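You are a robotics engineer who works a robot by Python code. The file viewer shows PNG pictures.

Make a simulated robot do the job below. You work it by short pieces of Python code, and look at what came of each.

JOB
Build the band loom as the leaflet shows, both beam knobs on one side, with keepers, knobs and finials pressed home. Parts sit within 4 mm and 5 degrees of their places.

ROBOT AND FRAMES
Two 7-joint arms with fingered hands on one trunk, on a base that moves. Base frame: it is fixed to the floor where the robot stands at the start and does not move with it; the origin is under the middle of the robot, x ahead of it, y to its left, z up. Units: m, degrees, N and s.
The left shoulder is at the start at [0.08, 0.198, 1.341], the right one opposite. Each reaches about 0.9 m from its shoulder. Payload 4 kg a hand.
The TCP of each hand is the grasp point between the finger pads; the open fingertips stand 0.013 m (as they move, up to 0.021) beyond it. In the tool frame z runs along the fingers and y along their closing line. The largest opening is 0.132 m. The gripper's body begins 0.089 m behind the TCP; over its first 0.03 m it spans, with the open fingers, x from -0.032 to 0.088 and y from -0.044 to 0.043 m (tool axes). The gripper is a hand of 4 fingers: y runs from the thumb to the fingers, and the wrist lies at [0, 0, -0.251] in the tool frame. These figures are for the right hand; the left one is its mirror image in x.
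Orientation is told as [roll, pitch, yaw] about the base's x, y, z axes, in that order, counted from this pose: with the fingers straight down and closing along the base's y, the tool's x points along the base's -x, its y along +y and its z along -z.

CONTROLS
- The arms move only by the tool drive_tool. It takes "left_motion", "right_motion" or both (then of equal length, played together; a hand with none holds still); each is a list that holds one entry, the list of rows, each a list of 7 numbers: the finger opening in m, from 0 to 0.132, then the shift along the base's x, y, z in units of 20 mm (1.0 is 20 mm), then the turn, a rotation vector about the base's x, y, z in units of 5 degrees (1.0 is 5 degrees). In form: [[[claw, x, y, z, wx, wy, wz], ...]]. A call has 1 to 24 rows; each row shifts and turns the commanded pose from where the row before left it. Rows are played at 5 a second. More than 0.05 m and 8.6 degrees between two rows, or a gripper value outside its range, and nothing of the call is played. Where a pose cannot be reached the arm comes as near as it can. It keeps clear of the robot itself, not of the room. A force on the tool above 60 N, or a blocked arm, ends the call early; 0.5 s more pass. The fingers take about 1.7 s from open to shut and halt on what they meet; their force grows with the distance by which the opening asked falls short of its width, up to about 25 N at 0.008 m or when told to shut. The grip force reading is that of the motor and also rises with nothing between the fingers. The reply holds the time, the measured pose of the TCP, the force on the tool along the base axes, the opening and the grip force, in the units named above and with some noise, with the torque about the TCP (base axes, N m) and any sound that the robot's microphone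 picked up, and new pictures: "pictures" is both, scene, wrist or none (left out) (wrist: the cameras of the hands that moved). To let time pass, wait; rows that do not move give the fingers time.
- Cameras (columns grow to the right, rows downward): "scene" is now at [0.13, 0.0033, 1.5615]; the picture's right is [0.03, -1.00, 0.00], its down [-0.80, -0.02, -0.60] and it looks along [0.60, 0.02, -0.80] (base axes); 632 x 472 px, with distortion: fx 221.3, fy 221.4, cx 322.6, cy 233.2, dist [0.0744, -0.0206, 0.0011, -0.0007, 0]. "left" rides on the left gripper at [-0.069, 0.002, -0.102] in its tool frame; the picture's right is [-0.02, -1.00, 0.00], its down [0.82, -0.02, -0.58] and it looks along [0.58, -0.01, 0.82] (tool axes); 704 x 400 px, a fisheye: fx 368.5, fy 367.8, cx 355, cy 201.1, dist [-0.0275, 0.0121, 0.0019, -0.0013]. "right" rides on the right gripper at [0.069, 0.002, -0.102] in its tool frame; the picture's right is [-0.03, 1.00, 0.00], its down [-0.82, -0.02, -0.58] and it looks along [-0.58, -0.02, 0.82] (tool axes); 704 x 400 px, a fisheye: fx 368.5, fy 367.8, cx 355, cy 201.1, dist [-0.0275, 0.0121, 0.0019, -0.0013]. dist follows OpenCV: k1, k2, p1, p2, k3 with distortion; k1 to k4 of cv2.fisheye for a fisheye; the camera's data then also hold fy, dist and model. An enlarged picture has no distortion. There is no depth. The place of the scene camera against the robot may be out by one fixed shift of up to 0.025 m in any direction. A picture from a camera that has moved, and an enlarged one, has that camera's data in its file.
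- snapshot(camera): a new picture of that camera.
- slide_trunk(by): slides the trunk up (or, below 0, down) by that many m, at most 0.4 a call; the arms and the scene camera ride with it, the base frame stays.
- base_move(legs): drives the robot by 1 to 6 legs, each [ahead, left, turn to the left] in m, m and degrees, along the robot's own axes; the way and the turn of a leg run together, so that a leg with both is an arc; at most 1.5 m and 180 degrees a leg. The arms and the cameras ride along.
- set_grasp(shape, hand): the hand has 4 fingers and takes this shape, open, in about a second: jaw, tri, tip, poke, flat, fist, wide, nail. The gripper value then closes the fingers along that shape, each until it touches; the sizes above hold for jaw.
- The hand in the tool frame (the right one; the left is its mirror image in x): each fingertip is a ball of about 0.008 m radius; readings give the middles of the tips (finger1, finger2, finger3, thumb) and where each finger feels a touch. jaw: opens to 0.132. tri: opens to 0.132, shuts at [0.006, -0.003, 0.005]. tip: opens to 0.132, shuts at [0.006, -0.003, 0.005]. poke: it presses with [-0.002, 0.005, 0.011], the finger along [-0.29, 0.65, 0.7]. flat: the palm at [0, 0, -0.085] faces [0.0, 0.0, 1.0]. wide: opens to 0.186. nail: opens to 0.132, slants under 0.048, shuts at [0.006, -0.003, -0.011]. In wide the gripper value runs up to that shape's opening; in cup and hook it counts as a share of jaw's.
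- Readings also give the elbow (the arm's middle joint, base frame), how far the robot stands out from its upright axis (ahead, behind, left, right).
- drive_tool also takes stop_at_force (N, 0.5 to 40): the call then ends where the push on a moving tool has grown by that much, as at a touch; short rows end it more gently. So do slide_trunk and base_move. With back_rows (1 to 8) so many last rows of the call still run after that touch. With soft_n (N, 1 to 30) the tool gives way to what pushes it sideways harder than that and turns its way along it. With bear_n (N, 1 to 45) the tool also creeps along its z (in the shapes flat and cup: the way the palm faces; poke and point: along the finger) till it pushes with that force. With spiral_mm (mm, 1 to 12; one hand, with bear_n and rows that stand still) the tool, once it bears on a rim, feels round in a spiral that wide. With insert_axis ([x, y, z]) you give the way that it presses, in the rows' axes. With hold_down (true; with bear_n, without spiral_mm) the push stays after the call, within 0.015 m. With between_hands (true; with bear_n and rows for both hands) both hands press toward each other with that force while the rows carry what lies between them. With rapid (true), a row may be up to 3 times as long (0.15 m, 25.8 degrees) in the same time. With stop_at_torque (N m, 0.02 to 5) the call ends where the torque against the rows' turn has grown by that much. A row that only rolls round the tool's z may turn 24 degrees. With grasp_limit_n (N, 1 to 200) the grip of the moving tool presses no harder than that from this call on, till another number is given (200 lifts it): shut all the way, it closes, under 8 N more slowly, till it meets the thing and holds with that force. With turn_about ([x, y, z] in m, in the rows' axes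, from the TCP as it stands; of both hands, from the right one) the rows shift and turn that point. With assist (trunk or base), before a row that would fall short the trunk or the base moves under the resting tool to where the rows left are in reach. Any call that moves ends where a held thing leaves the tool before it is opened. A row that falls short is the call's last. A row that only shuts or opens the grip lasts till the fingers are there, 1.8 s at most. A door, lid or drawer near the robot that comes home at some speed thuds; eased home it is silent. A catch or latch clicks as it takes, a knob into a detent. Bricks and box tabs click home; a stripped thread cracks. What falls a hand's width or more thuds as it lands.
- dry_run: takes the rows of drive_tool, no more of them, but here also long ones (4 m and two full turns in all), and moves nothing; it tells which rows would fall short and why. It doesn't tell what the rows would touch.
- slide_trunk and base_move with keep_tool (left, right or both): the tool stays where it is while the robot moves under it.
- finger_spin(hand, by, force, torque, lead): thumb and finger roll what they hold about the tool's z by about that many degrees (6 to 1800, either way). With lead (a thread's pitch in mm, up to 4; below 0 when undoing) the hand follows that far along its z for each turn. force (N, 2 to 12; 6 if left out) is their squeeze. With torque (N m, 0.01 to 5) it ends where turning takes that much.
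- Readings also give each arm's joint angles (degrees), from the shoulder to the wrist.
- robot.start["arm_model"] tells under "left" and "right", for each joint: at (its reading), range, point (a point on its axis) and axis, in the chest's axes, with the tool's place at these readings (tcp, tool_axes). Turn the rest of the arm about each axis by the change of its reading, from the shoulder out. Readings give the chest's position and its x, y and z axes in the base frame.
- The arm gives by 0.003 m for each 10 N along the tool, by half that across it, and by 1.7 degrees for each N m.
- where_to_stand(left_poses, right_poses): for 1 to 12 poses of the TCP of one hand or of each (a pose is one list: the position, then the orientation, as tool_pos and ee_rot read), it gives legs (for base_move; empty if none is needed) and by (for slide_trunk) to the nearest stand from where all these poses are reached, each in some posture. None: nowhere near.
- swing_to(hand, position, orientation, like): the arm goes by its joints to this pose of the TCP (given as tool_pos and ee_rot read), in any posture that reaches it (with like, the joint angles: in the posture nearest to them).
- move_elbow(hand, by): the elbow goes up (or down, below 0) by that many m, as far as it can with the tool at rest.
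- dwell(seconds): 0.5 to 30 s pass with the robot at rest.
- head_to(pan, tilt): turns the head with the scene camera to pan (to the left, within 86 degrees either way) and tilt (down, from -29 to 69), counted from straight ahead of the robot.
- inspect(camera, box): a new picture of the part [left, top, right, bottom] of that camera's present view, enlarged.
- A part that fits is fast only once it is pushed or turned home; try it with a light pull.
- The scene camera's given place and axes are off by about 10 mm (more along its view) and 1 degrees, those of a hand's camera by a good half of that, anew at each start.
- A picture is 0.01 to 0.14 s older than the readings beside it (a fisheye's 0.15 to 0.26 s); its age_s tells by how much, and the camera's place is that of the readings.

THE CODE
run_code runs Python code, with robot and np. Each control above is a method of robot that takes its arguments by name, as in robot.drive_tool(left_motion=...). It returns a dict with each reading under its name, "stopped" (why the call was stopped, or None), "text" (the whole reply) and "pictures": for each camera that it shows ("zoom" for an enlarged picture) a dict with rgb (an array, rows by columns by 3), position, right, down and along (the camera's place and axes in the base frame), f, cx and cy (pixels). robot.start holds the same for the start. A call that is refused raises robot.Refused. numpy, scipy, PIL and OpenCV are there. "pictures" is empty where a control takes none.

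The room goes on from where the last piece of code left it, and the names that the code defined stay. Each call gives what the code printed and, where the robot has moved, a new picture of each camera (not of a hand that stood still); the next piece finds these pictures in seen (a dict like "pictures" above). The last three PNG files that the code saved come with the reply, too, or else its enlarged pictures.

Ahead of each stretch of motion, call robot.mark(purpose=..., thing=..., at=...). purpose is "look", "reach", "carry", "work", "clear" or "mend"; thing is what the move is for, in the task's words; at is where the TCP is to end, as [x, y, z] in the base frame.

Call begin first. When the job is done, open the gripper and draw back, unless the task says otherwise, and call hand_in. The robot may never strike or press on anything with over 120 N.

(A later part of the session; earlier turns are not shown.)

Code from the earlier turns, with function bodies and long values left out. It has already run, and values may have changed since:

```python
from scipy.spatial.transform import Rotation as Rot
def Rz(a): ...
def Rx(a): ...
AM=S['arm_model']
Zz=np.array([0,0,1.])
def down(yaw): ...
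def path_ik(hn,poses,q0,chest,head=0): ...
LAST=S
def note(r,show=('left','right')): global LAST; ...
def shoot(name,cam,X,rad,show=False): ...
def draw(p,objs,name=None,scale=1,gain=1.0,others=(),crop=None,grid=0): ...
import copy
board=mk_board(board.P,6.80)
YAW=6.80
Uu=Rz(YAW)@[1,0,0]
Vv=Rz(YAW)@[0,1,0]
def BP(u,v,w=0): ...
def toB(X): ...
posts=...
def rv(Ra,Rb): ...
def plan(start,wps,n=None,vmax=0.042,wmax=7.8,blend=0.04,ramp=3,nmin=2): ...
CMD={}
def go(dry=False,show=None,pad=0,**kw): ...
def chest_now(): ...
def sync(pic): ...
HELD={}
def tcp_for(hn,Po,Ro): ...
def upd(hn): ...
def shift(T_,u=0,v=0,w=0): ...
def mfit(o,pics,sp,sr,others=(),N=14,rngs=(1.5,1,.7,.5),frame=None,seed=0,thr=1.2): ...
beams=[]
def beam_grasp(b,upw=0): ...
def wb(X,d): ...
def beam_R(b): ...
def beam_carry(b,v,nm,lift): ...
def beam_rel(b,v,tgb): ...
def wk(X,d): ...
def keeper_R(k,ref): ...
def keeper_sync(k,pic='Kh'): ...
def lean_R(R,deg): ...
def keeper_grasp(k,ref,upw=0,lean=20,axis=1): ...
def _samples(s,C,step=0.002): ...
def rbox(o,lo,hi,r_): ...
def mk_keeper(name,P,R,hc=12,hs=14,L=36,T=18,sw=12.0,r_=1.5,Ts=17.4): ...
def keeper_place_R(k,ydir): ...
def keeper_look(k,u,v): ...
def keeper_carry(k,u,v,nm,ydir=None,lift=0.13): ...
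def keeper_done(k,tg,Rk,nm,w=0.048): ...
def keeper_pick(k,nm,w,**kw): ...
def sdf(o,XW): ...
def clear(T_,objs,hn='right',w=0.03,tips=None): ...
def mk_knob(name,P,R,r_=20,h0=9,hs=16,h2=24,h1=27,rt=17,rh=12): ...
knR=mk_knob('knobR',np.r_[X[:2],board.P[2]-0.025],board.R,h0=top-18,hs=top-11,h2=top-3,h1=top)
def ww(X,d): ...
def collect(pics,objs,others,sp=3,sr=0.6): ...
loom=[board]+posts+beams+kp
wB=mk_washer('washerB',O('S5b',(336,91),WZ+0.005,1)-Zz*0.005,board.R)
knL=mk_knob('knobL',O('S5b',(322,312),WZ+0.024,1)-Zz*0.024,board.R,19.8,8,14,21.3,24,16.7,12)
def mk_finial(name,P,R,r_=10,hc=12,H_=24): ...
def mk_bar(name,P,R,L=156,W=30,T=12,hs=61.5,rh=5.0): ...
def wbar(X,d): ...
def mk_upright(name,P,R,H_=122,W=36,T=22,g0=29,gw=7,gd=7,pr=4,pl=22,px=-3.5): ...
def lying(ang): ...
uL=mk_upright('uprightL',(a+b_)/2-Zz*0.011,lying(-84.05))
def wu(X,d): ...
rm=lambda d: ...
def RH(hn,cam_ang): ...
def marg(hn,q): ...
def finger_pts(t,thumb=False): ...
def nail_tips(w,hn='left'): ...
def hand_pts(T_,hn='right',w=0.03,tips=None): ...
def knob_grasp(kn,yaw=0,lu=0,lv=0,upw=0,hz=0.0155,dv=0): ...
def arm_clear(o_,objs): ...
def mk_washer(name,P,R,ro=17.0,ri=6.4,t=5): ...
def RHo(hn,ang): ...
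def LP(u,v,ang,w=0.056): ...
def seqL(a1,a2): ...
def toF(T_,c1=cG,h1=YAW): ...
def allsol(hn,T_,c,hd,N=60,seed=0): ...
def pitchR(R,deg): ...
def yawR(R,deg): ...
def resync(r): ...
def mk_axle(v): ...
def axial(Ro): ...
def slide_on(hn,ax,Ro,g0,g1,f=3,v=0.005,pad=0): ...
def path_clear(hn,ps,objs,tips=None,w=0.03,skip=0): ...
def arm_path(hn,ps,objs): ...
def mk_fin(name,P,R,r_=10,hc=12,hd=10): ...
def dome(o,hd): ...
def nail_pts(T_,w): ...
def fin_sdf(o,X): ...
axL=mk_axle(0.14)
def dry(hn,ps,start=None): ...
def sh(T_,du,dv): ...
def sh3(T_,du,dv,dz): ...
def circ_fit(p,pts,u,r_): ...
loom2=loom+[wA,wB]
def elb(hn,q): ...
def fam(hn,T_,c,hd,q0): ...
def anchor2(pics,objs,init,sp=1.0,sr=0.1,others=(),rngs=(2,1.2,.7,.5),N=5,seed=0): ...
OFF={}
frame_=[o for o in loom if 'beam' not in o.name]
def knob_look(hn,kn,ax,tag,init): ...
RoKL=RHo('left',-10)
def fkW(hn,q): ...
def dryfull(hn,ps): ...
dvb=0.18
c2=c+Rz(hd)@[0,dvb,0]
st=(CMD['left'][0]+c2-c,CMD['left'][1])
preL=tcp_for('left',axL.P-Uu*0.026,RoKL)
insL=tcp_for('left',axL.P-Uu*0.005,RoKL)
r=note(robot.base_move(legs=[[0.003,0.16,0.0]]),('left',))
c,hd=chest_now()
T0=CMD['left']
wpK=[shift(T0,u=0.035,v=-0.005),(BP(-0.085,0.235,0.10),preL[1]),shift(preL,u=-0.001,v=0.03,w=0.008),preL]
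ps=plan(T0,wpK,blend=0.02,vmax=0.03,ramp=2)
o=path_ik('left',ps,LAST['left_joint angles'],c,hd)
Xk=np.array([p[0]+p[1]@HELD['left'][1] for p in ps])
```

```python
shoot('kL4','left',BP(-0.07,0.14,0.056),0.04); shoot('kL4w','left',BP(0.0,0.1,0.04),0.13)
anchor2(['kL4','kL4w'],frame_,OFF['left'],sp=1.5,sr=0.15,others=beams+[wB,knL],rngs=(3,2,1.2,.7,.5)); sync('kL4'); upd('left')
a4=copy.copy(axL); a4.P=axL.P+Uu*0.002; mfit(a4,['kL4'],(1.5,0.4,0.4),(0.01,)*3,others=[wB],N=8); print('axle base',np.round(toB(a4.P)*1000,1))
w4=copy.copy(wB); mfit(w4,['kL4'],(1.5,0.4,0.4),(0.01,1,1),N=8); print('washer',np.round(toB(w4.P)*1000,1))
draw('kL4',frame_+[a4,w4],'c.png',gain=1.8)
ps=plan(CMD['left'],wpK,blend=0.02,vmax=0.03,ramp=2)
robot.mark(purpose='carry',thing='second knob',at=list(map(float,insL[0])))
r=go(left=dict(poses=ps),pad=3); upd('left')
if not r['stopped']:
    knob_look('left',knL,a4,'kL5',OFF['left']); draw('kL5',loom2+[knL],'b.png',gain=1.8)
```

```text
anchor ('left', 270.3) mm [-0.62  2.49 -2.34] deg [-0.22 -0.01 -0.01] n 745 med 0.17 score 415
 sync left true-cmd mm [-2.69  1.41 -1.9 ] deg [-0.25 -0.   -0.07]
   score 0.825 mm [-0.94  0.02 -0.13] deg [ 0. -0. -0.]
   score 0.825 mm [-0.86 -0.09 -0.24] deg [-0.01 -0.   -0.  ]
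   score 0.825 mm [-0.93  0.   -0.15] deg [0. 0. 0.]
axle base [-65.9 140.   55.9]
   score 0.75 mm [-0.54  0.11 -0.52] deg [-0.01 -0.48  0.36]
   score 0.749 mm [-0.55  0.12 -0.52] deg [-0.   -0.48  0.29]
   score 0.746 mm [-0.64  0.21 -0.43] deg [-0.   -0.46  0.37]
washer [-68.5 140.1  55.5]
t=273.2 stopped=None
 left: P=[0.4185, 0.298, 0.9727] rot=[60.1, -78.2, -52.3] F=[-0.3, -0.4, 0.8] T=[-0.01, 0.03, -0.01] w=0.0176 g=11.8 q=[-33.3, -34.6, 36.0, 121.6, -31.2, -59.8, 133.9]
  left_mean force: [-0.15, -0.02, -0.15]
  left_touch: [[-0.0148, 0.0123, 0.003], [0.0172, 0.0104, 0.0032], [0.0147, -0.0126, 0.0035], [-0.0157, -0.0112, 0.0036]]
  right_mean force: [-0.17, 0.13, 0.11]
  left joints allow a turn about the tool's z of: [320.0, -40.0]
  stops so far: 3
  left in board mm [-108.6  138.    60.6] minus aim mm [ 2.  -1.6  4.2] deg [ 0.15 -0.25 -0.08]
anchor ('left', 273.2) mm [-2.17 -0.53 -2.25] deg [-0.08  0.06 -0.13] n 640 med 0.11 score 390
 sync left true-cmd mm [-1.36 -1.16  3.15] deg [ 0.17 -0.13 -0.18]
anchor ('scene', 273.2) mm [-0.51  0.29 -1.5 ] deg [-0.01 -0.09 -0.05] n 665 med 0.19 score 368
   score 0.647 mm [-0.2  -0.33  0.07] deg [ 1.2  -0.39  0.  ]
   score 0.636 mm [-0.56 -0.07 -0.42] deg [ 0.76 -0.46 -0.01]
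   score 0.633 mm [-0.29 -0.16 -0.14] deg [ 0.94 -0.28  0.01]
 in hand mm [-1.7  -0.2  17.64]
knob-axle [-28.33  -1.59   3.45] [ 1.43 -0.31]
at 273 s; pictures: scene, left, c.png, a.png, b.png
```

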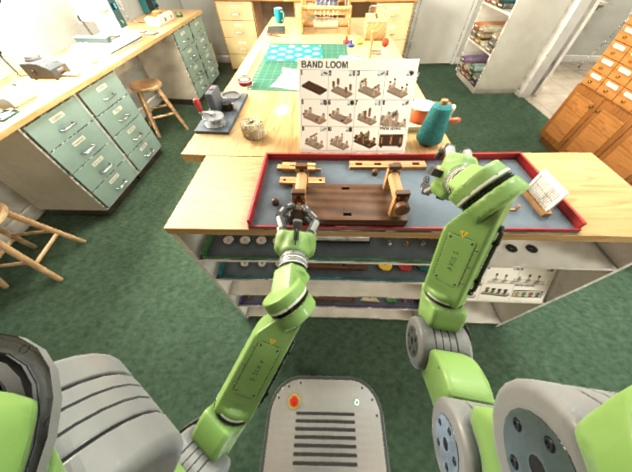

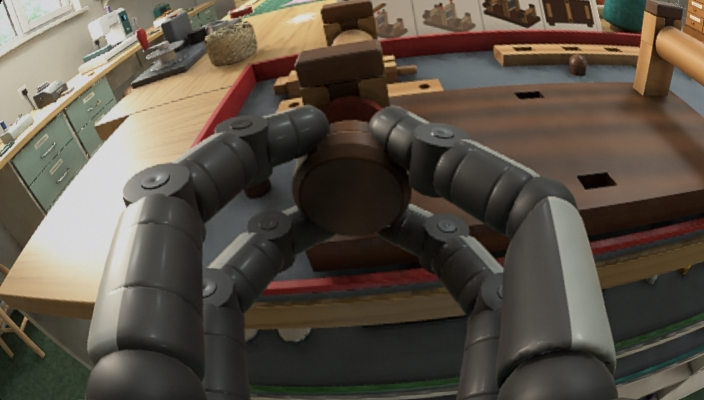

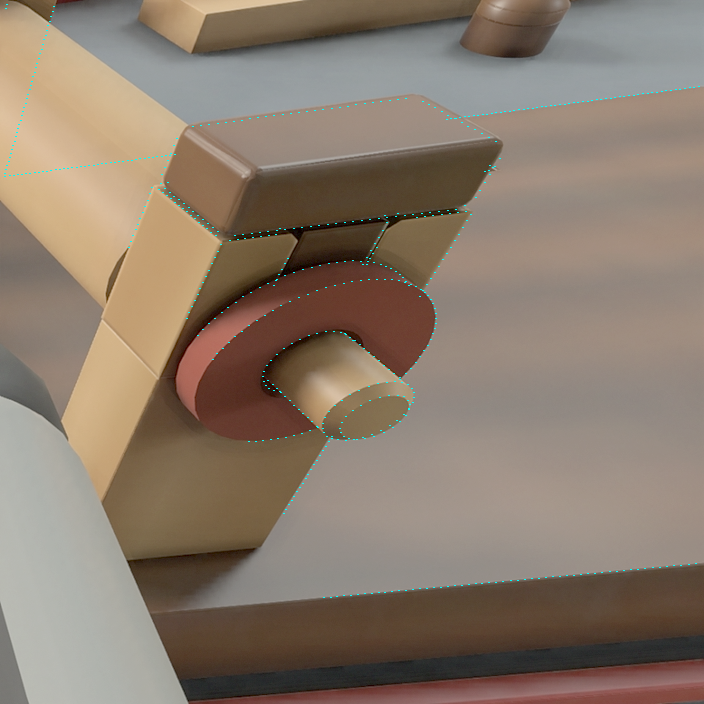

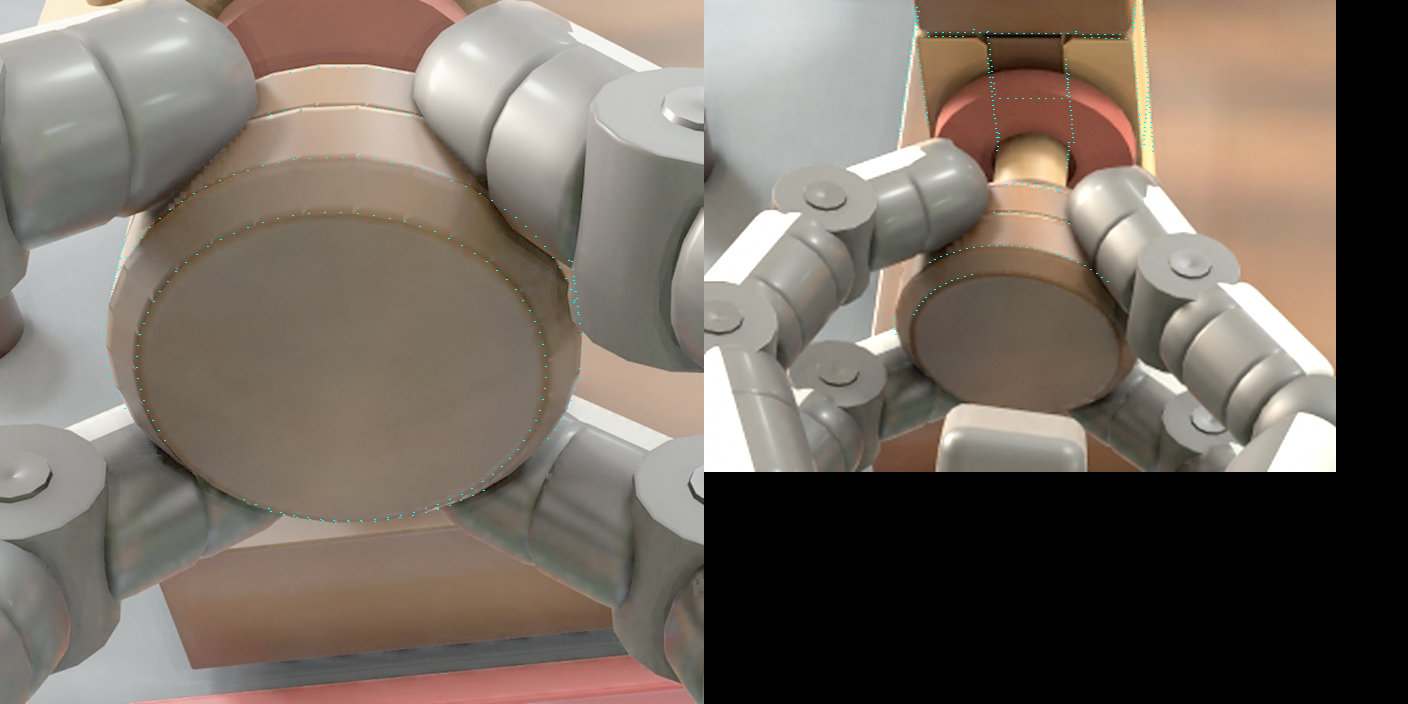

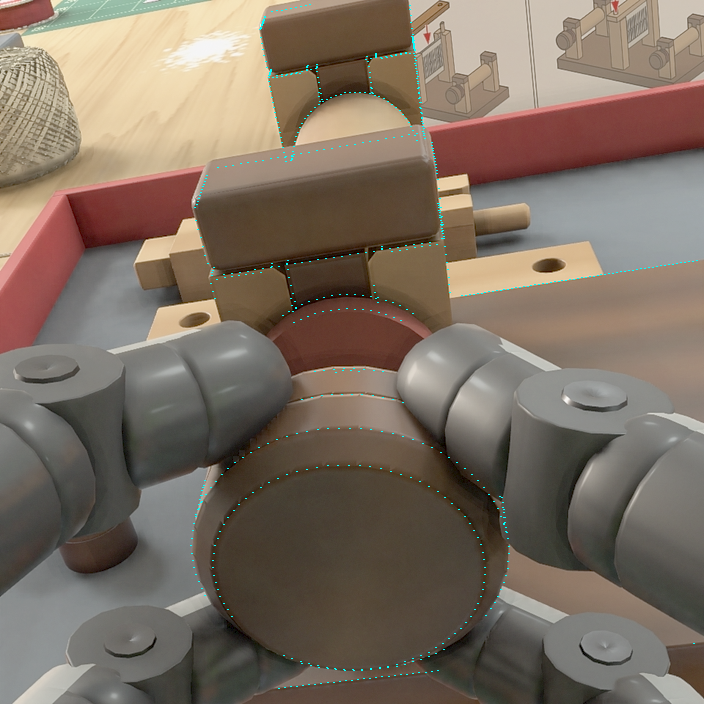

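```python
axL.P=a4.P.copy(); wB.P=w4.P.copy()
def fixhand(hn,p): o,p_,r_=HELD[hn]; HELD[hn]=(o,np.array(p)/1000,r_); upd(hn)
fixhand('left',(-1.35,-0.15,17.9))
RoKL=Rot.from_rotvec(0.6*rv(knL.R,axial(knL.R))).as_matrix()@knL.R
t=tcp_for('left',axL.P-Uu*0.0235,RoKL)
r=go(left=dict(wps=[t],vmax=0.003,wmax=1.5,ramp=1),pad=3); upd('left')
knob_look('left',knL,axL,'kL6',OFF['left'])
```

```text
t=274.9 stopped=None
 left: P=[0.4224, 0.3003, 0.9685] rot=[57.7, -77.9, -49.3] F=[-0.2, -0.5, -0.6] T=[0.0, 0.02, 0.01] w=0.018 g=11.9 q=[-32.9, -33.6, 36.0, 120.4, -31.1, -60.4, 134.3]
  left_mean force: [0.09, -0.23, -0.27]
  left_touch: [[-0.0148, 0.0118, 0.0026], [0.0169, 0.0098, 0.0034], [0.0154, -0.0134, 0.0034], [-0.0155, -0.0107, 0.0031]]
  right_mean force: [0.24, 0.21, 0.0]
  left joints allow a turn about the tool's z of: [320.0, -40.0]
  stops so far: 3
  left in board mm [-104.5  139.8   56.4] minus aim mm [ 2.9  0.1 -0.1] deg [-0.04  0.28 -0.1 ]
anchor ('left', 274.9) mm [-2.67 -0.26 -2.71] deg [0.03 0.05 0.03] n 651 med 0.11 score 431
 sync left true-cmd mm [ 0.65  0.17 -1.94] deg [ 0.03  0.38 -0.08]
anchor ('scene', 274.9) mm [-0.27  0.37 -1.53] deg [-0.02 -0.08 -0.05] n 673 med 0.19 score 377
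   score 0.608 mm [-0.12 -0.08 -0.12] deg [-0.24  0.31  0.  ]
   score 0.608 mm [-0.11 -0.02 -0.13] deg [-0.42  0.33 -0.  ]
   score 0.605 mm [-0.03  0.06 -0.11] deg [-0.7   0.4   0.01]
 in hand mm [-1.47 -0.23 17.78]
knob-axle [-22.96   0.05  -1.95] [0.36 0.52]
at 275 s; pictures: scene, left, a.png
```

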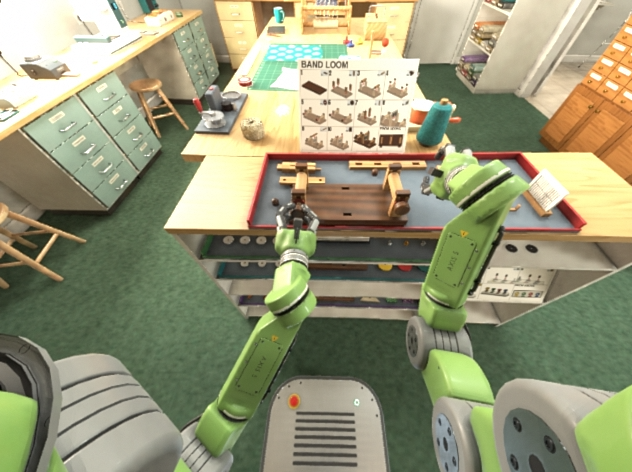

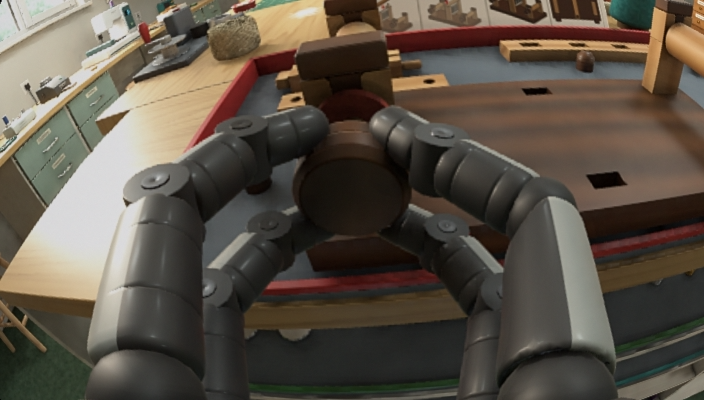

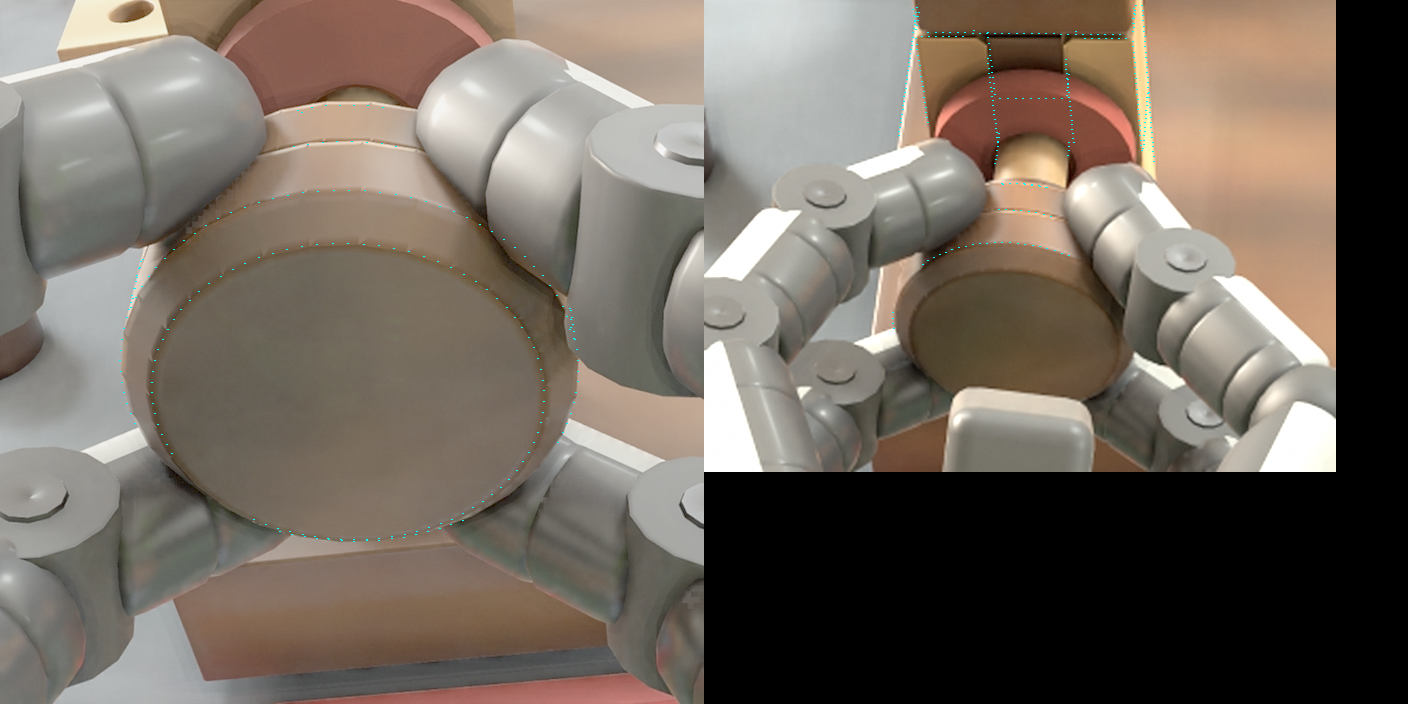

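```python
robot.mark(purpose='work',thing='second knob',at=list(map(float,tcp_for('left',axL.P-Uu*0.0066,RoKL)[0])))
RoKL=knL.R.copy(); axt=copy.copy(axL); axt.P=axL.P-Zz*0.0002
r=slide_on('left',axt,RoKL,0.0225,0.0066,f=3.5,v=0.003,pad=2)
knob_look('left',knL,axL,'kL7',OFF['left'])
```

```text
t=277.2 stopped=None
 left: P=[0.4387, 0.3027, 0.9695] rot=[58.2, -77.9, -49.6] F=[-1.2, -1.2, 1.3] T=[-0.03, -0.03, -0.01] w=0.0179 g=11.6 q=[-30.9, -31.2, 36.7, 117.9, -29.0, -59.4, 132.0]
  left_mean force: [-0.75, -0.35, 1.57]
  left_touch: [[-0.0145, 0.0137, 0.003], [0.0174, 0.0116, 0.0029], [0.0145, -0.0121, 0.0032], [-0.0162, -0.011, 0.003]]
  right_mean force: [-0.16, -0.04, -0.18]
  left joints allow a turn about the tool's z of: [320.0, -40.0]
  stops so far: 3
  left in board mm [-88.  140.3  57.4] minus aim mm [2.4 0.5 1.1] deg [-0.   -0.19  0.17]
 off [-6.6  0.   0. ]
anchor ('left', 277.2) mm [-3.62 -1.22 -1.96] deg [0.02 0.04 0.02] n 750 med 0.1 score 482
 sync left true-cmd mm [-1.12 -0.28  0.83] deg [ 0.1  -0.06  0.13]
anchor ('scene', 277.2) mm [-0.87  0.23 -0.89] deg [-0.03 -0.07 -0.02] n 555 med 0.18 score 304
   score 0.617 mm [ 0.05  0.15 -0.25] deg [-0.36  0.16 -0.  ]
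   score 0.617 mm [ 0.07  0.14 -0.23] deg [-0.27  0.17  0.  ]
   score 0.615 mm [-0.07  0.11 -0.36] deg [-0.23  0.04  0.  ]
 in hand mm [-1.41 -0.08 17.53]
knob-axle [-7.97 -0.09  0.65] [-0.15  0.57]
at 277 s; pictures: scene, left, a.png
```

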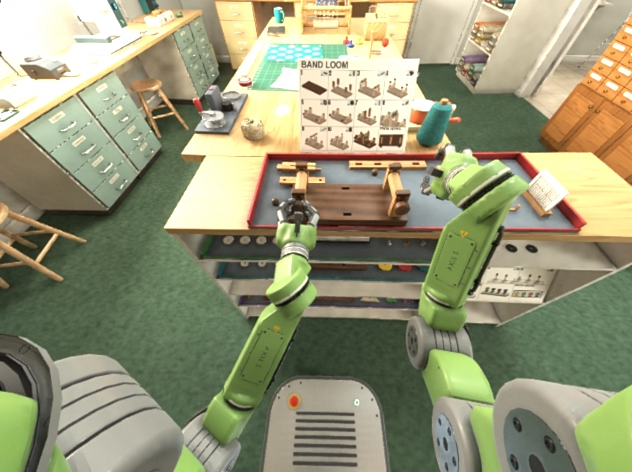

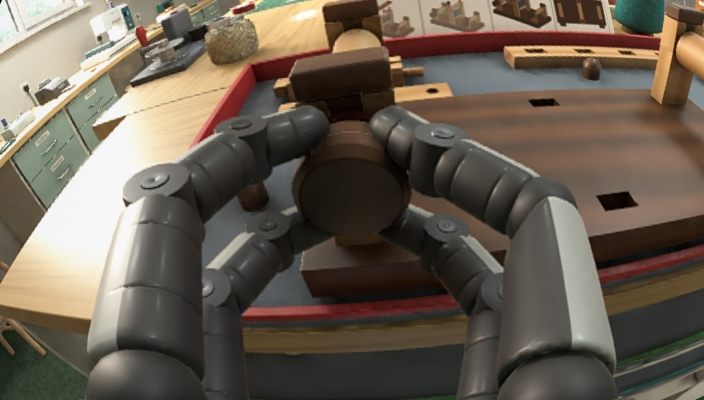

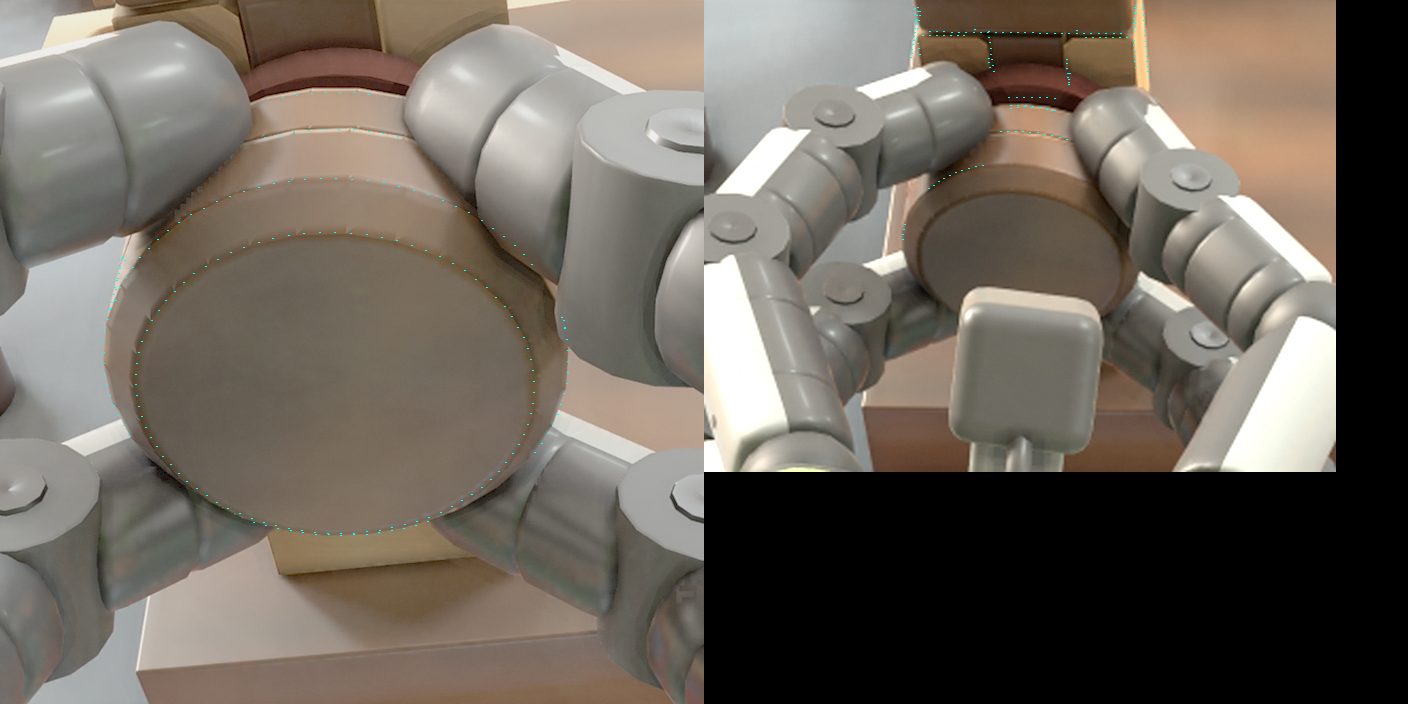

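```python
r=go(left=dict(poses=[shift(CMD['left'],u=d) for d in(0.001,0.002,0.0025,0.0025)]),stop_at_force=5); upd('left')
print(r.get('heard'))
```

```text
t=278.6 stopped=None
 left: P=[0.4396, 0.3011, 0.9706] rot=[58.2, -77.9, -49.6] F=[-3.8, -0.3, 2.0] T=[-0.03, -0.01, -0.03] w=0.0177 g=11.6 q=[-30.8, -30.9, 36.8, 117.6, -28.9, -59.4, 131.8]
  left_touch: [[-0.0149, 0.0126, 0.0026], [0.0166, 0.0094, 0.0045], [0.0157, -0.0113, 0.0029], [-0.0164, -0.0106, 0.0026]]
  left joints allow a turn about the tool's z of: [320.0, -40.0]
  heard: snap
  stops so far: 3
  left in board mm [-87.3 138.6  58.5] minus aim mm [ 1.7 -0.9  1.3] deg [-0.1  -0.14  0.04]
snap
at 279 s; pictures: scene
```

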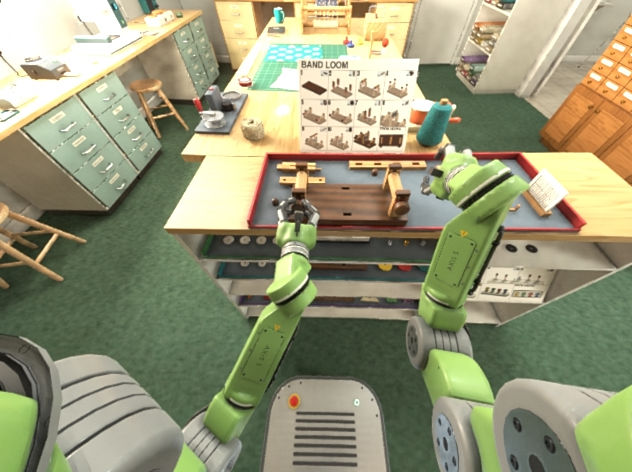

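```python
shoot('kL8','left',BP(-0.02,0.14,0.06),0.07); shoot('kL8w','left',BP(0.0,0.08,0.0),0.15); shoot('kL8s','scene',BP(0.03,0.14,0.06),0.05); shoot('kL8sw','scene',BP(0.0,0.05,0.02),0.16)
anchor2(['kL8w','kL8'],[board],OFF['left'],others=loom2+[knL]); sync('kL8'); upd('left'); print('knob',np.round(toB(knL.P)*1000,1))
anchor2(['kL8sw','kL8s'],[board]+posts[2:],OFF['scene'],others=loom2+[knL])
b1=copy.copy(beams[0]); mfit(b1,['kL8s','kL8'],(2,0.3,0.3),(0.01,)*3,others=frame_+[knL],N=8); print('beam',np.round(toB(b1.P)*1000,1))
draw('kL8',loom2,'a.png',gain=1.8,others=[knL]); draw('kL8s',frame_+[b1],'b.png',gain=1.2,others=[knL])
```

```text
anchor ('left', 278.6) mm [-4.35 -0.47 -2.48] deg [ 0.05 -0.    0.08] n 360 med 0.04 score 313
 sync left true-cmd mm [-0.96 -0.47 -0.12] deg [-0.05 -0.07 -0.  ]
knob [-72.4 139.5  56.4]
anchor ('scene', 278.6) mm [-1.03 -0.96 -0.98] deg [ 0.09 -0.09 -0.01] n 655 med 0.16 score 370
   score 0.79 mm [ 1.76 -0.47  0.18] deg [-0. -0. -0.]
   score 0.789 mm [ 1.49 -0.53  0.41] deg [0. 0. 0.]
   score 0.761 mm [ 1.73 -0.43  0.  ] deg [ 0.01 -0.    0.  ]
beam [  3.8 139.5  56.2]
at 279 s; pictures: a.png, b.png
```

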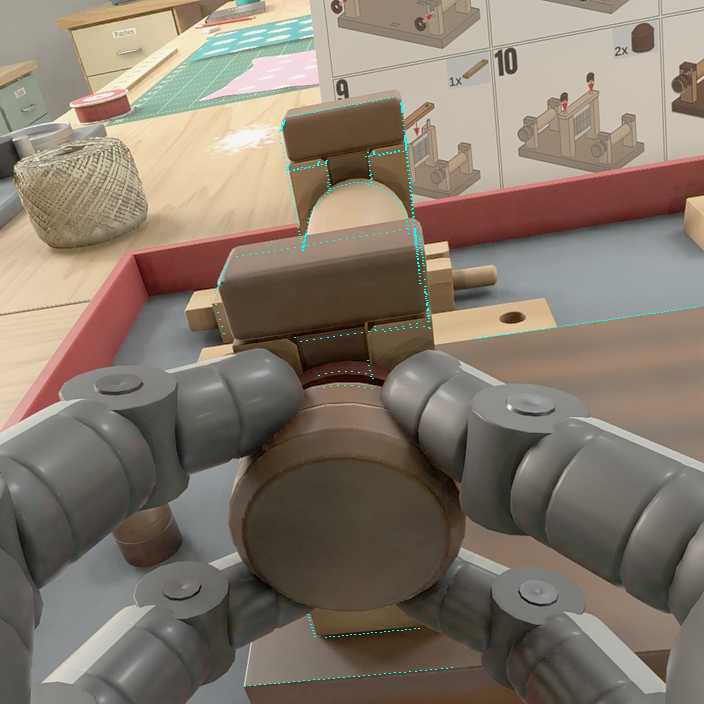

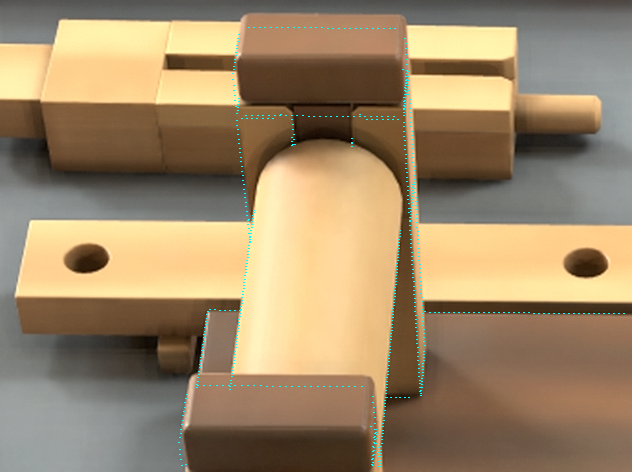

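```python
def Rp(hn,pit,yaw=0): return yawR(pitchR(RH(hn,0),pit),yaw)   # camera up/far; pitch 90 is straight down
seqR=[('hovU',(BP(0.169,-0.42,0.06),Rp('right',78,-90))),]
# lean toward the peg end (-v): the hand points toward +v, so the camera (peg side) is underneath the lean
RuR=Rp('right',102,-90); RuL=Rp('left',90,-90)
print(np.round(board.R.T@RuR,2))
# standing up: rotate the lying part so that peg(-v)->w and groove(w)->-u
Mfar=board.R@np.array([[0,0,-1],[1,0,0],[0,-1,0.]])@board.R.T; print(np.round(board.R.T@Mfar@RuR,2),np.linalg.det(Mfar))
```

```text
[[ 0.   -1.   -0.  ]
 [-0.98 -0.    0.21]
 [-0.21  0.   -0.98]]
[[ 0.21  0.    0.98]
 [ 0.   -1.   -0.  ]
 [ 0.98  0.   -0.21]] 1.0000000000000004
at 279 s; pictures: none, as the robot has not moved
```

```python
def seqs(phi=-80,Q=(-0.04,-0.02,0.085)):
    R3=Rp('right',110,phi+90); R4=Rp('right',110,-90)
    sr_=[('hovU',BP(0.169,-0.42,0.07),RuR),('U',BP(0.169,-0.405,-0.009),RuR),('lift',BP(0.15,-0.38,0.10),RuR),('mid',BP(0.08,-0.18,0.19),Rp('right',55,-30)),('overFar',BP(0.054,0,0.11),Rp('right',12)),('far',BP(0.054,0,0.07),Rp('right',12)),
      ('back',BP(0.0,0,0.10),Rp('right',15)),('up',BP(-0.04,-0.08,0.22),Rp('right',60)),('take',BP(Q[0],Q[1],Q[2]+0.105),R3),('overNear',BP(-0.058,0,0.135),R4),('near',BP(-0.058,0,0.105),R4),('up',BP(-0.058,-0.05,0.17),R4),
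      ('hovH',BP(0.021,-0.587,0.11),down(YAW)),('H',BP(0.021,-0.587,0.048),down(YAW)),('liftH',BP(0.02,-0.55,0.16),down(YAW)),('overG',BP(0,0,0.205),down(YAW)),('G',BP(0,0,0.105),down(YAW)),
      ('fR',BP(0.166,-0.131,-0.01),Rp('right',105,-90)),('fN',BP(-0.0615,-0.018,0.155),Rp('right',105,-90))]
    Rh=Rp('left',0,phi); RB_=Rp('left',80,-90)
    sl_=[('hovU',BP(0.186,0.18,0.07),RuL),('U',BP(0.186,0.18,-0.009),RuL),('lift',BP(0.17,0.2,0.12),RuL),('mid',BP(0.08,0.14,0.17),Rp('left',45,-85)),('hold',BP(Q[0],Q[1],Q[2]+0.046),Rh),('back',BP(Q[0],Q[1]+0.07,0.16),Rh),
      ('hovB',BP(0.108,0.2,0.1),RB_),('B',BP(0.108,0.2,-0.008),RB_),('liftB',BP(0.11,0.2,0.17),RB_),('onB',BP(0.056,0,0.16),Rp('left',80,-180)),('onB2',BP(0.056,0,0.133),Rp('left',80,-180)),
      ('fL',BP(0.008,0.21,-0.01),Rp('left',90,-90)),('fF',BP(0.0615,0.018,0.155),Rp('left',90,-90))]
    return sr_,sl_
qR0=np.array(LAST['right_joint angles']); qL0=np.array(LAST['left_joint angles'])
for uc,vc,zc in[(-0.46,-0.11,1.38),(-0.43,-0.11,1.38),(-0.46,-0.06,1.38),(-0.46,-0.11,1.32),(-0.43,-0.11,1.42)]:
    c1=BP(uc,vc,0); c1[2]=zc; print('stand',uc,vc,zc)
    for hn,sq,q0_ in zip(('right','left'),seqs(),(qR0,qL0)):
        o=path_ik(hn,[s[1:] for s in sq],q0_,c1,YAW)
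        print('  ',hn,' '.join(f"{s[0]}:{int(marg(hn,a[0]))}{'!'+str(int(a[2]*1000)) if a[2]>0.002 else ''}" for s,a in zip(sq,o)))
        if (uc,vc,zc)==(-0.46,-0.11,1.38):
            for s,a in zip(sq,o): print('      ',s[0],np.round(a[0]).astype(int).tolist(),np.round(elb(hn,a[0])[2]).astype(int).tolist(),arm_clear(a,loom))
```

```text
stand -0.46 -0.11 1.38
   right hovU:21 U:10 lift:17 mid:28 overFar:48 far:48 back:41 up:14 take:1!24 overNear:10!16 near:17 up:1 hovH:11 H:23 liftH:1 overG:1!21 G:14 fR:1 fN:13
       hovU [17, 38, 23, 40, 143, 133, -63] [336, -275, -180] 248
       U [15, 41, 12, 39, 153, 116, -53] [334, -267, -201] 224
       lift [13, 29, 34, 47, 133, 147, -68] [319, -254, -192] 228
       mid [-31, -11, 67, 72, 99, 135, -94] [188, -133, -229] 160
       overFar [-58, -12, 30, 79, 88, 72, -36] [107, -152, -312] 125
       far [-58, -9, 26, 75, 85, 70, -28] [108, -150, -316] 106
       back [-66, -17, 32, 83, 86, 82, -39] [91, -170, -313] 159
       up [-47, -29, 81, 83, 98, 147, -116] [130, -144, -222] 225
       take [-35, 16, 86, 3, 117, 163, -134] [244, -80, -92] 225
       overNear [-34, -6, 53, 81, 133, 154, -21] [185, -125, -255] 142
       near [-34, -5, 45, 84, 138, 147, -16] [179, -129, -272] 128
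       up [-28, -18, 73, 74, 127, 163, -34] [173, -148, -226] 177
       hovH [35, 10, 56, 48, 116, 152, -9] [241, -310, -200] 293
       H [35, 11, 42, 56, 126, 141, 1] [235, -306, -235] 276
       liftH [31, 3, 75, 40, 107, 163, -14] [235, -292, -167] 301
       overG [-39, 13, 79, 26, 107, 163, 56] [237, -70, -122] 222
       G [-39, 10, 57, 47, 118, 150, 67] [231, -75, -200] 143
       fR [-12, 33, 28, 28, 162, 104, -22] [328, -147, -193] 97
       fN [-35, -18, 82, 59, 133, 148, -19] [172, -133, -202] 184
   left hovU:33 U:31 lift:25 mid:12 hold:13 back:9 hovB:15 B:36 liftB:3 onB:1 onB2:3 fL:25 fF:1
       hovU [9, 37, 29, 35, 45, -126, 35] [343, 240, -170] 136
       U [9, 41, 16, 34, 35, -109, 26] [345, 241, -189] 94
       lift [12, 33, 39, 36, 53, -139, 42] [335, 250, -158] 159
       mid [27, 9, 75, 18, 109, -151, 56] [253, 287, -148] 172
       hold [25, -37, 81, 32, 135, -132, 34] [116, 215, -229] 24
       back [35, -31, 86, 23, 149, -153, 52] [138, 239, -211] 90
       hovB [18, 16, 52, 42, 71, -148, 46] [283, 262, -191] 130
       B [18, 19, 30, 50, 55, -127, 29] [276, 260, -240] 63
       liftB [18, 18, 65, 32, 82, -161, 58] [291, 265, -145] 184
       onB [-10, 7, 86, 15, 75, -163, -6] [263, 164, -120] 211
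       onB2 [-10, 6, 80, 22, 73, -160, -8] [262, 164, -144] 188
       fL [18, -18, 70, 47, 42, -122, 24] [175, 227, -235] 82
       fF [-9, -6, 94, 24, 58, -145, 67] [228, 174, -139] 202
stand -0.43 -0.11 1.38
   right hovU:23 U:15 lift:10 mid:23 overFar:44 far:44 back:36 up:10 take:1!29 overNear:10!17 near:17 up:1 hovH:10 H:21 liftH:1 overG:1!31 G:13 fR:3 fN:6
   left hovU:31 U:39 lift:18 mid:8 hold:8 back:2 hovB:8 B:30 liftB:1 onB:1!5 onB2:3 fL:18 fF:1
stand -0.46 -0.06 1.38
   right hovU:19 U:9 lift:19 mid:28 overFar:47 far:50 back:42 up:13 take:1!33 overNear:8!24 near:14 up:1 hovH:16 H:28 liftH:2 overG:1!24 G:13 fR:2 fN:3
   left hovU:33 U:32 lift:23 mid:16 hold:21 back:17 hovB:17 B:37 liftB:4 onB:1 onB2:3 fL:25 fF:5
stand -0.46 -0.11 1.32
   right hovU:19 U:19 lift:5 mid:11 overFar:48 far:48 back:41 up:1 take:1!56 overNear:4!47 near:9 up:1!4 hovH:5!29 H:13 liftH:1 overG:1!60 G:11 fR:4 fN:1
   left hovU:26 U:35 lift:14 mid:2 hold:3 back:1 hovB:1 B:19 liftB:1 onB:1!14 onB2:1 fL:9 fF:1!7
stand -0.43 -0.11 1.42
   right hovU:20 U:9 lift:19 mid:31 overFar:44 far:44 back:36 up:20 take:1!3 overNear:16 near:20 up:2 hovH:12 H:26 liftH:1 overG:1!4 G:16 fR:1 fN:18
   left hovU:38 U:36 lift:26 mid:12 hold:22 back:4 hovB:17 B:40 liftB:2 onB:1 onB2:4 fL:35 fF:6
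at 279 s; pictures: none, as the robot has not moved
```

```python
cH=BP(-0.45,-0.13,0); cH[2]=1.425
Rlie=board.R@np.array([[0,-1,0],[0,0,-1],[1,0,0.]])   # part x (groove) up, part z (peg) toward -v
print(np.linalg.det(Rlie),np.round(board.R.T@uL.R,2))
Rnear=board.R.copy(); Rfar=Rz(180)@board.R
def rel_of(Ro,Po,T_): return (Ro.T@(T_[0]-Po),Ro.T@T_[1])
def app(Po,Ro,g): return (Po+Ro@g[0],Ro@g[1])
gHold=(np.array([0.0065,0,0.046]),Rlie.T@RuL)
gTake=(np.array([0,0,0.106])-0.005*(Rnear.T@Rp('right',110,-90))[:,2],Rnear.T@Rp('right',110,-90))
qLu=path_ik('left',[s[1:] for s in seqs()[1][:3]],qL0,cH,YAW)[-1][0]; qRu=path_ik('right',[s[1:] for s in seqs()[0][:7]],qR0,cH,YAW)[-1][0]
res=[]
for tilt in(30,45,60):
  for roll in(0,25,50):
    for yw in(0,-25):
      for Q in((-0.02,0.0,0.19),(-0.07,-0.02,0.16),(0.03,0.02,0.22)):
        Ro=Rz(yw)@board.R@Rx(-tilt)@board.R.T@Rlie; Ro=Ro@Rx(-roll)
        if (Ro[:,2]@Uu)>((Rz(yw)@board.R@Rx(-tilt)@board.R.T@Rlie)[:,2]@Uu)+1e-6: Ro=Ro@Rx(2*roll)
        Po=BP(*Q)-Ro[:,2]*0.07; Th=app(Po,Ro,gHold); Tt=app(Po,Ro,gTake)
        a=path_ik('left',[Th,(Th[0]-Th[1][:,2]*0.05,Th[1])],qLu,cH,YAW)
        b=path_ik('right',[(Tt[0]-Tt[1][:,2]*0.06,Tt[1]),Tt,app(BP(-0.058,0,0.03),Rnear,gTake)],qRu,cH,YAW)
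        w_=max(x[2] for x in a+b); m=min([marg('left',x[0]) for x in a]+[marg('right',x[0]) for x in b[:2]])
        res.append((w_>0.002,-m,tilt,roll,yw,Q,np.round(a[0][0]).astype(int).tolist(),np.round(b[1][0]).astype(int).tolist(),np.round(b[2][0]).astype(int).tolist(),np.round(board.R.T@Ro[:,2],2).tolist()))
res.sort(key=lambda a:a[:2])
for a in res[:12]: print(a)
```

```text
1.0000000000000002 [[ 0.   -1.   -0.02]
 [-0.    0.02 -1.  ]
 [ 1.    0.   -0.  ]]
(np.False_, np.float64(-1.1078539091767396), 60, 50, 0, (-0.07, -0.02, 0.16), [24, -33, 72, 60, 127, -155, 11], [-52, -35, 45, 117, 140, 104, -65], [-38, -4, 43, 85, 141, 143, -11], [-0.77, -0.32, 0.56])
(np.False_, np.float64(-1.1002719809718826), 60, 25, 0, (-0.02, 0.0, 0.19), [25, -24, 80, 41, 126, -154, 34], [-30, -12, 60, 85, 149, 141, -100], [-38, -3, 41, 86, 140, 144, -11], [-0.42, -0.45, 0.78])
(np.False_, np.float64(-1.044536272408152), 60, 25, 0, (0.03, 0.02, 0.22), [24, -8, 77, 30, 127, -155, 36], [-29, 1, 58, 73, 149, 142, -102], [-38, -3, 41, 86, 140, 144, -12], [-0.42, -0.45, 0.78])
(np.False_, np.float64(-1.0), 45, 50, 0, (0.03, 0.02, 0.22), [19, -9, 79, 39, 119, -160, 21], [-35, -20, 45, 106, 163, 96, -67], [-38, -6, 47, 82, 142, 141, -10], [-0.77, -0.45, 0.45])
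(np.False_, np.float64(-1.0), 60, 0, 0, (0.03, 0.02, 0.22), [25, -12, 85, 22, 123, -152, 55], [-23, 23, 60, 30, 152, 156, -123], [-38, -8, 50, 79, 143, 139, -9], [-0.0, -0.5, 0.87])
(np.False_, np.float64(-1.0), 60, 50, 0, (-0.02, 0.0, 0.19), [24, -20, 73, 48, 129, -157, 15], [-46, -25, 50, 107, 140, 111, -73], [-38, -4, 42, 85, 140, 143, -11], [-0.77, -0.32, 0.56])
(np.False_, np.float64(-1.0), 60, 50, 0, (0.03, 0.02, 0.22), [24, -5, 71, 36, 130, -157, 17], [-43, -14, 52, 97, 141, 115, -78], [-38, -3, 42, 86, 140, 144, -11], [-0.77, -0.32, 0.56])
(np.True_, np.float64(-1.0), 30, 0, 0, (-0.02, 0.0, 0.19), [13, -35, 94, 54, 99, -156, 67], [-17, 37, -25, 115, 163, 163, -125], [-38, 24, -12, 119, 126, 161, -24], [-0.0, -0.87, 0.5])
(np.True_, np.float64(-1.0), 30, 0, 0, (-0.07, -0.02, 0.16), [12, -50, 91, 69, 93, -149, 61], [-15, 35, -25, 129, 163, 163, -129], [-38, 24, -12, 118, 126, 161, -24], [-0.0, -0.87, 0.5])
(np.True_, np.float64(-1.0), 30, 0, 0, (0.03, 0.02, 0.22), [14, -18, 94, 37, 102, -159, 69], [-16, 28, 20, 72, 163, 163, -132], [-38, 25, -12, 119, 126, 161, -24], [-0.0, -0.87, 0.5])
(np.True_, np.float64(-1.0), 30, 0, -25, (-0.02, 0.0, 0.19), [9, -19, 94, 29, 102, -163, 50], [-17, 27, -21, 136, 163, 155, -94], [-38, 25, -14, 119, 126, 161, -24], [-0.37, -0.78, 0.5])
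(np.True_, np.float64(-1.0), 30, 0, -25, (-0.07, -0.02, 0.16), [7, -37, 94, 48, 103, -163, 52], [-15, 10, -4, 134, 163, 158, -99], [-38, 25, -12, 119, 126, 161, -24], [-0.37, -0.78, 0.5])
at 279 s; pictures: none, as the robot has not moved
```

```python
def marg2(hn,q): lim=np.array(AM[hn]['range']); m=np.minimum(q-lim[:,0],lim[:,1]-q); m[2]+=15; m[3]+=8; return m.min()
def Rpart(phi,pit,roll):
    """holder (left) points at heading phi, pitched down by pit, rolled about its own axis; peg on the camera side"""
    Rh=Rp('left',pit,phi)@Rz(roll); return Rh@gHold[1].T
import time as _t; t0=_t.time(); res=[]; rng=np.random.default_rng(1)
while _t.time()-t0<50:
    phi=rng.uniform(-80,10); pit=rng.uniform(0,70); roll=rng.uniform(-90,90); Q=(rng.uniform(-0.12,0.08),rng.uniform(-0.08,0.06),rng.uniform(0.12,0.2))
    Ro=Rpart(phi,pit,roll)
    if Ro[:,2]@Vv>0.1: continue
    Po=BP(*Q)-Ro[:,2]*0.07; Th=app(Po,Ro,gHold); Tt=app(Po,Ro,gTake)
    a=path_ik('left',[Th,(Th[0]-Th[1][:,2]*0.04,Th[1])],qLu,cH,YAW)
    if max(x[2] for x in a)>0.002 or min(marg2('left',x[0]) for x in a)<12: continue
    b=path_ik('right',[(Tt[0]-Tt[1][:,2]*0.05,Tt[1]),Tt,app(BP(-0.058,0,0.03),Rnear,gTake)],qRu,cH,YAW)
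    if max(x[2] for x in b)>0.002: continue
    m=min([marg2('left',x[0]) for x in a]+[marg2('right',x[0]) for x in b[:2]])
    turn=np.degrees(np.linalg.norm(rv(RuL,Th[1]))),np.degrees(np.linalg.norm(rv(Rp('right',15),Tt[1]))),np.degrees(np.linalg.norm(rv(Tt[1],Rp('right',110,-90))))
    res.append((-round(m),round(phi),round(pit),round(roll),np.round(Q,2).tolist(),np.round(turn).tolist(),np.round(a[0][0]).astype(int).tolist(),np.round(b[1][0]).astype(int).tolist(),np.round(board.R.T@Ro[:,2],2).tolist()))
res.sort(key=lambda a:a[0]); print(len(res))
for a in res[:16]: print(a)
```

```text
45
(-32, -75, 6, 57, [0.02, -0.06, 0.17], [92.0, 42.0, 113.0], [20, -14, 39, 65, 123, -117, -17], [-42, -27, 55, 99, 132, 113, -102], [-0.79, -0.27, 0.55])
(-32, -71, 2, 49, [0.06, -0.06, 0.15], [92.0, 50.0, 115.0], [19, -7, 32, 58, 124, -109, -20], [-37, -17, 57, 85, 132, 121, -116], [-0.71, -0.26, 0.66])
(-23, -72, 15, 89, [0.03, 0.04, 0.12], [99.0, 25.0, 122.0], [33, -5, 33, 63, 123, -132, -43], [-61, -23, 29, 94, 116, 56, -36], [-0.95, -0.32, 0.03])
(-23, -79, 23, 78, [0.04, -0.03, 0.19], [92.0, 32.0, 109.0], [21, -8, 47, 66, 118, -132, -19], [-49, -31, 41, 108, 136, 73, -60], [-0.94, -0.27, 0.2])
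(-21, -63, 6, 64, [0.05, 0.04, 0.16], [91.0, 42.0, 125.0], [33, -8, 34, 63, 124, -118, -25], [-46, -16, 48, 89, 143, 93, -98], [-0.78, -0.45, 0.44])
(-21, -73, 10, 45, [0.02, -0.05, 0.19], [84.0, 55.0, 110.0], [21, -20, 47, 68, 120, -117, -2], [-35, -20, 65, 87, 132, 133, -119], [-0.64, -0.32, 0.7])
(-21, -77, 8, 86, [-0.01, -0.06, 0.12], [105.0, 18.0, 122.0], [21, -14, 31, 71, 123, -120, -48], [-62, -39, 31, 108, 110, 64, -40], [-0.97, -0.24, 0.07])
(-20, -54, 7, 43, [0.01, 0.0, 0.12], [83.0, 64.0, 128.0], [33, -26, 35, 75, 116, -104, -16], [-38, -14, 57, 79, 144, 121, -126], [-0.51, -0.47, 0.72])
(-20, -59, 2, 49, [0.07, -0.05, 0.13], [89.0, 56.0, 126.0], [20, -13, 28, 68, 117, -93, -27], [-31, -15, 57, 80, 144, 114, -127], [-0.63, -0.41, 0.66])
(-20, -66, 2, 66, [-0.05, -0.01, 0.18], [96.0, 38.0, 124.0], [36, -31, 44, 78, 134, -129, -19], [-62, -34, 51, 109, 122, 105, -92], [-0.83, -0.38, 0.41])
(-19, -62, 18, 45, [-0.06, -0.01, 0.2], [73.0, 63.0, 117.0], [36, -46, 57, 90, 118, -126, 8], [-38, -30, 68, 96, 143, 133, -118], [-0.52, -0.53, 0.67])
(-17, -70, 11, 35, [0.05, 0.01, 0.17], [80.0, 65.0, 110.0], [29, -13, 46, 57, 121, -123, 6], [-36, 1, 58, 66, 135, 137, -121], [-0.49, -0.35, 0.8])
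(-15, -64, 8, 60, [0.07, 0.02, 0.13], [88.0, 46.0, 122.0], [29, -3, 29, 59, 119, -113, -28], [-40, -13, 47, 85, 149, 93, -101], [-0.74, -0.44, 0.5])
(-14, -51, 8, 75, [-0.09, 0.02, 0.17], [88.0, 46.0, 135.0], [50, -43, 41, 95, 128, -128, -28], [-59, -44, 45, 116, 146, 74, -86], [-0.73, -0.63, 0.26])
(-13, -78, 34, 86, [0.06, -0.08, 0.12], [90.0, 38.0, 107.0], [9, -3, 37, 71, 95, -118, -33], [-36, -37, 31, 103, 151, 32, -40], [-0.97, -0.25, 0.05])
(-12, -55, 0, 26, [0.02, 0.04, 0.14], [90.0, 76.0, 126.0], [36, -22, 39, 63, 126, -112, 1], [-43, 13, 57, 48, 123, 144, -138], [-0.36, -0.26, 0.9])
at 279 s; pictures: none, as the robot has not moved
```

```python
T0=CMD['left']; T1=shift(T0,u=-0.0028); knL.P=knL.P-Uu*0.002; loom3=loom2+[knL,knR]
ps=[shift(T0,u=-0.0015),T1,T1,T1]+plan(T1,[shift(T1,u=-0.034,w=0.006),(BP(-0.105,0.155,0.135),pitchR(RH('left',-15),22))],blend=0.012,vmax=0.03,ramp=2)
cl=[0.0,0.0]+[0.05]*(len(ps)-2)
c,hd=chest_now(); o=path_ik('left',ps,LAST['left_joint angles'],c,hd); print([(elb('left',a[0])[1][0],elb('left',a[0])[2][0]) for a in o]); print(path_clear('left',ps,loom3,w=0.05,skip=3),dryfull('left',ps))
robot.mark(purpose='clear',thing='second knob',at=list(map(float,ps[-1][0]))); HELD.pop('left')
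r=go(left=dict(poses=ps,claw=cl),pad=1)
shoot('kL9s','scene',BP(-0.04,0.14,0.06),0.075); shoot('kL9','left',BP(-0.04,0.14,0.06),0.075); shoot('kL9w','left',BP(0.0,0.05,0.0),0.17)
draw('kL9s',[],'a.png',gain=1.2); draw('kL9',[],'b.png',gain=1.8)
```

```text
[(4.0, 48.0), (3.0, 47.0), (3.0, 47.0), (3.0, 47.0), (2.0, 42.0), (-1.0, 31.0), (-4.0, 45.0), (-3.0, 76.0), (1.0, 104.0), (3.0, 113.0)]
{'board': (26.3, 3), 'post2': (13.9, 3), 'beam1': (22.7, 3), 'k3': (14.8, 3), 'washerB': (16.7, 3), 'knobL': (8.8, 4)} every row is in reach
t=282.4 stopped=None
 left: P=[0.4243, 0.3163, 1.048] rot=[32.8, -63.8, -29.0] F=[0.0, -0.5, -0.1] T=[0.0, -0.03, 0.01] w=0.0506 g=0.1 q=[-25.0, -29.5, 62.8, 115.1, 7.0, -99.5, 118.6]
  left joints allow a turn about the tool's z of: [290.0, -50.0]
  stops so far: 3
  left in board mm [-100.7  155.5  135.9] minus aim mm [4.3 0.5 0.9] deg [-0.07 -0.22 -0.09]
at 282 s; pictures: scene, left, a.png, b.png
```

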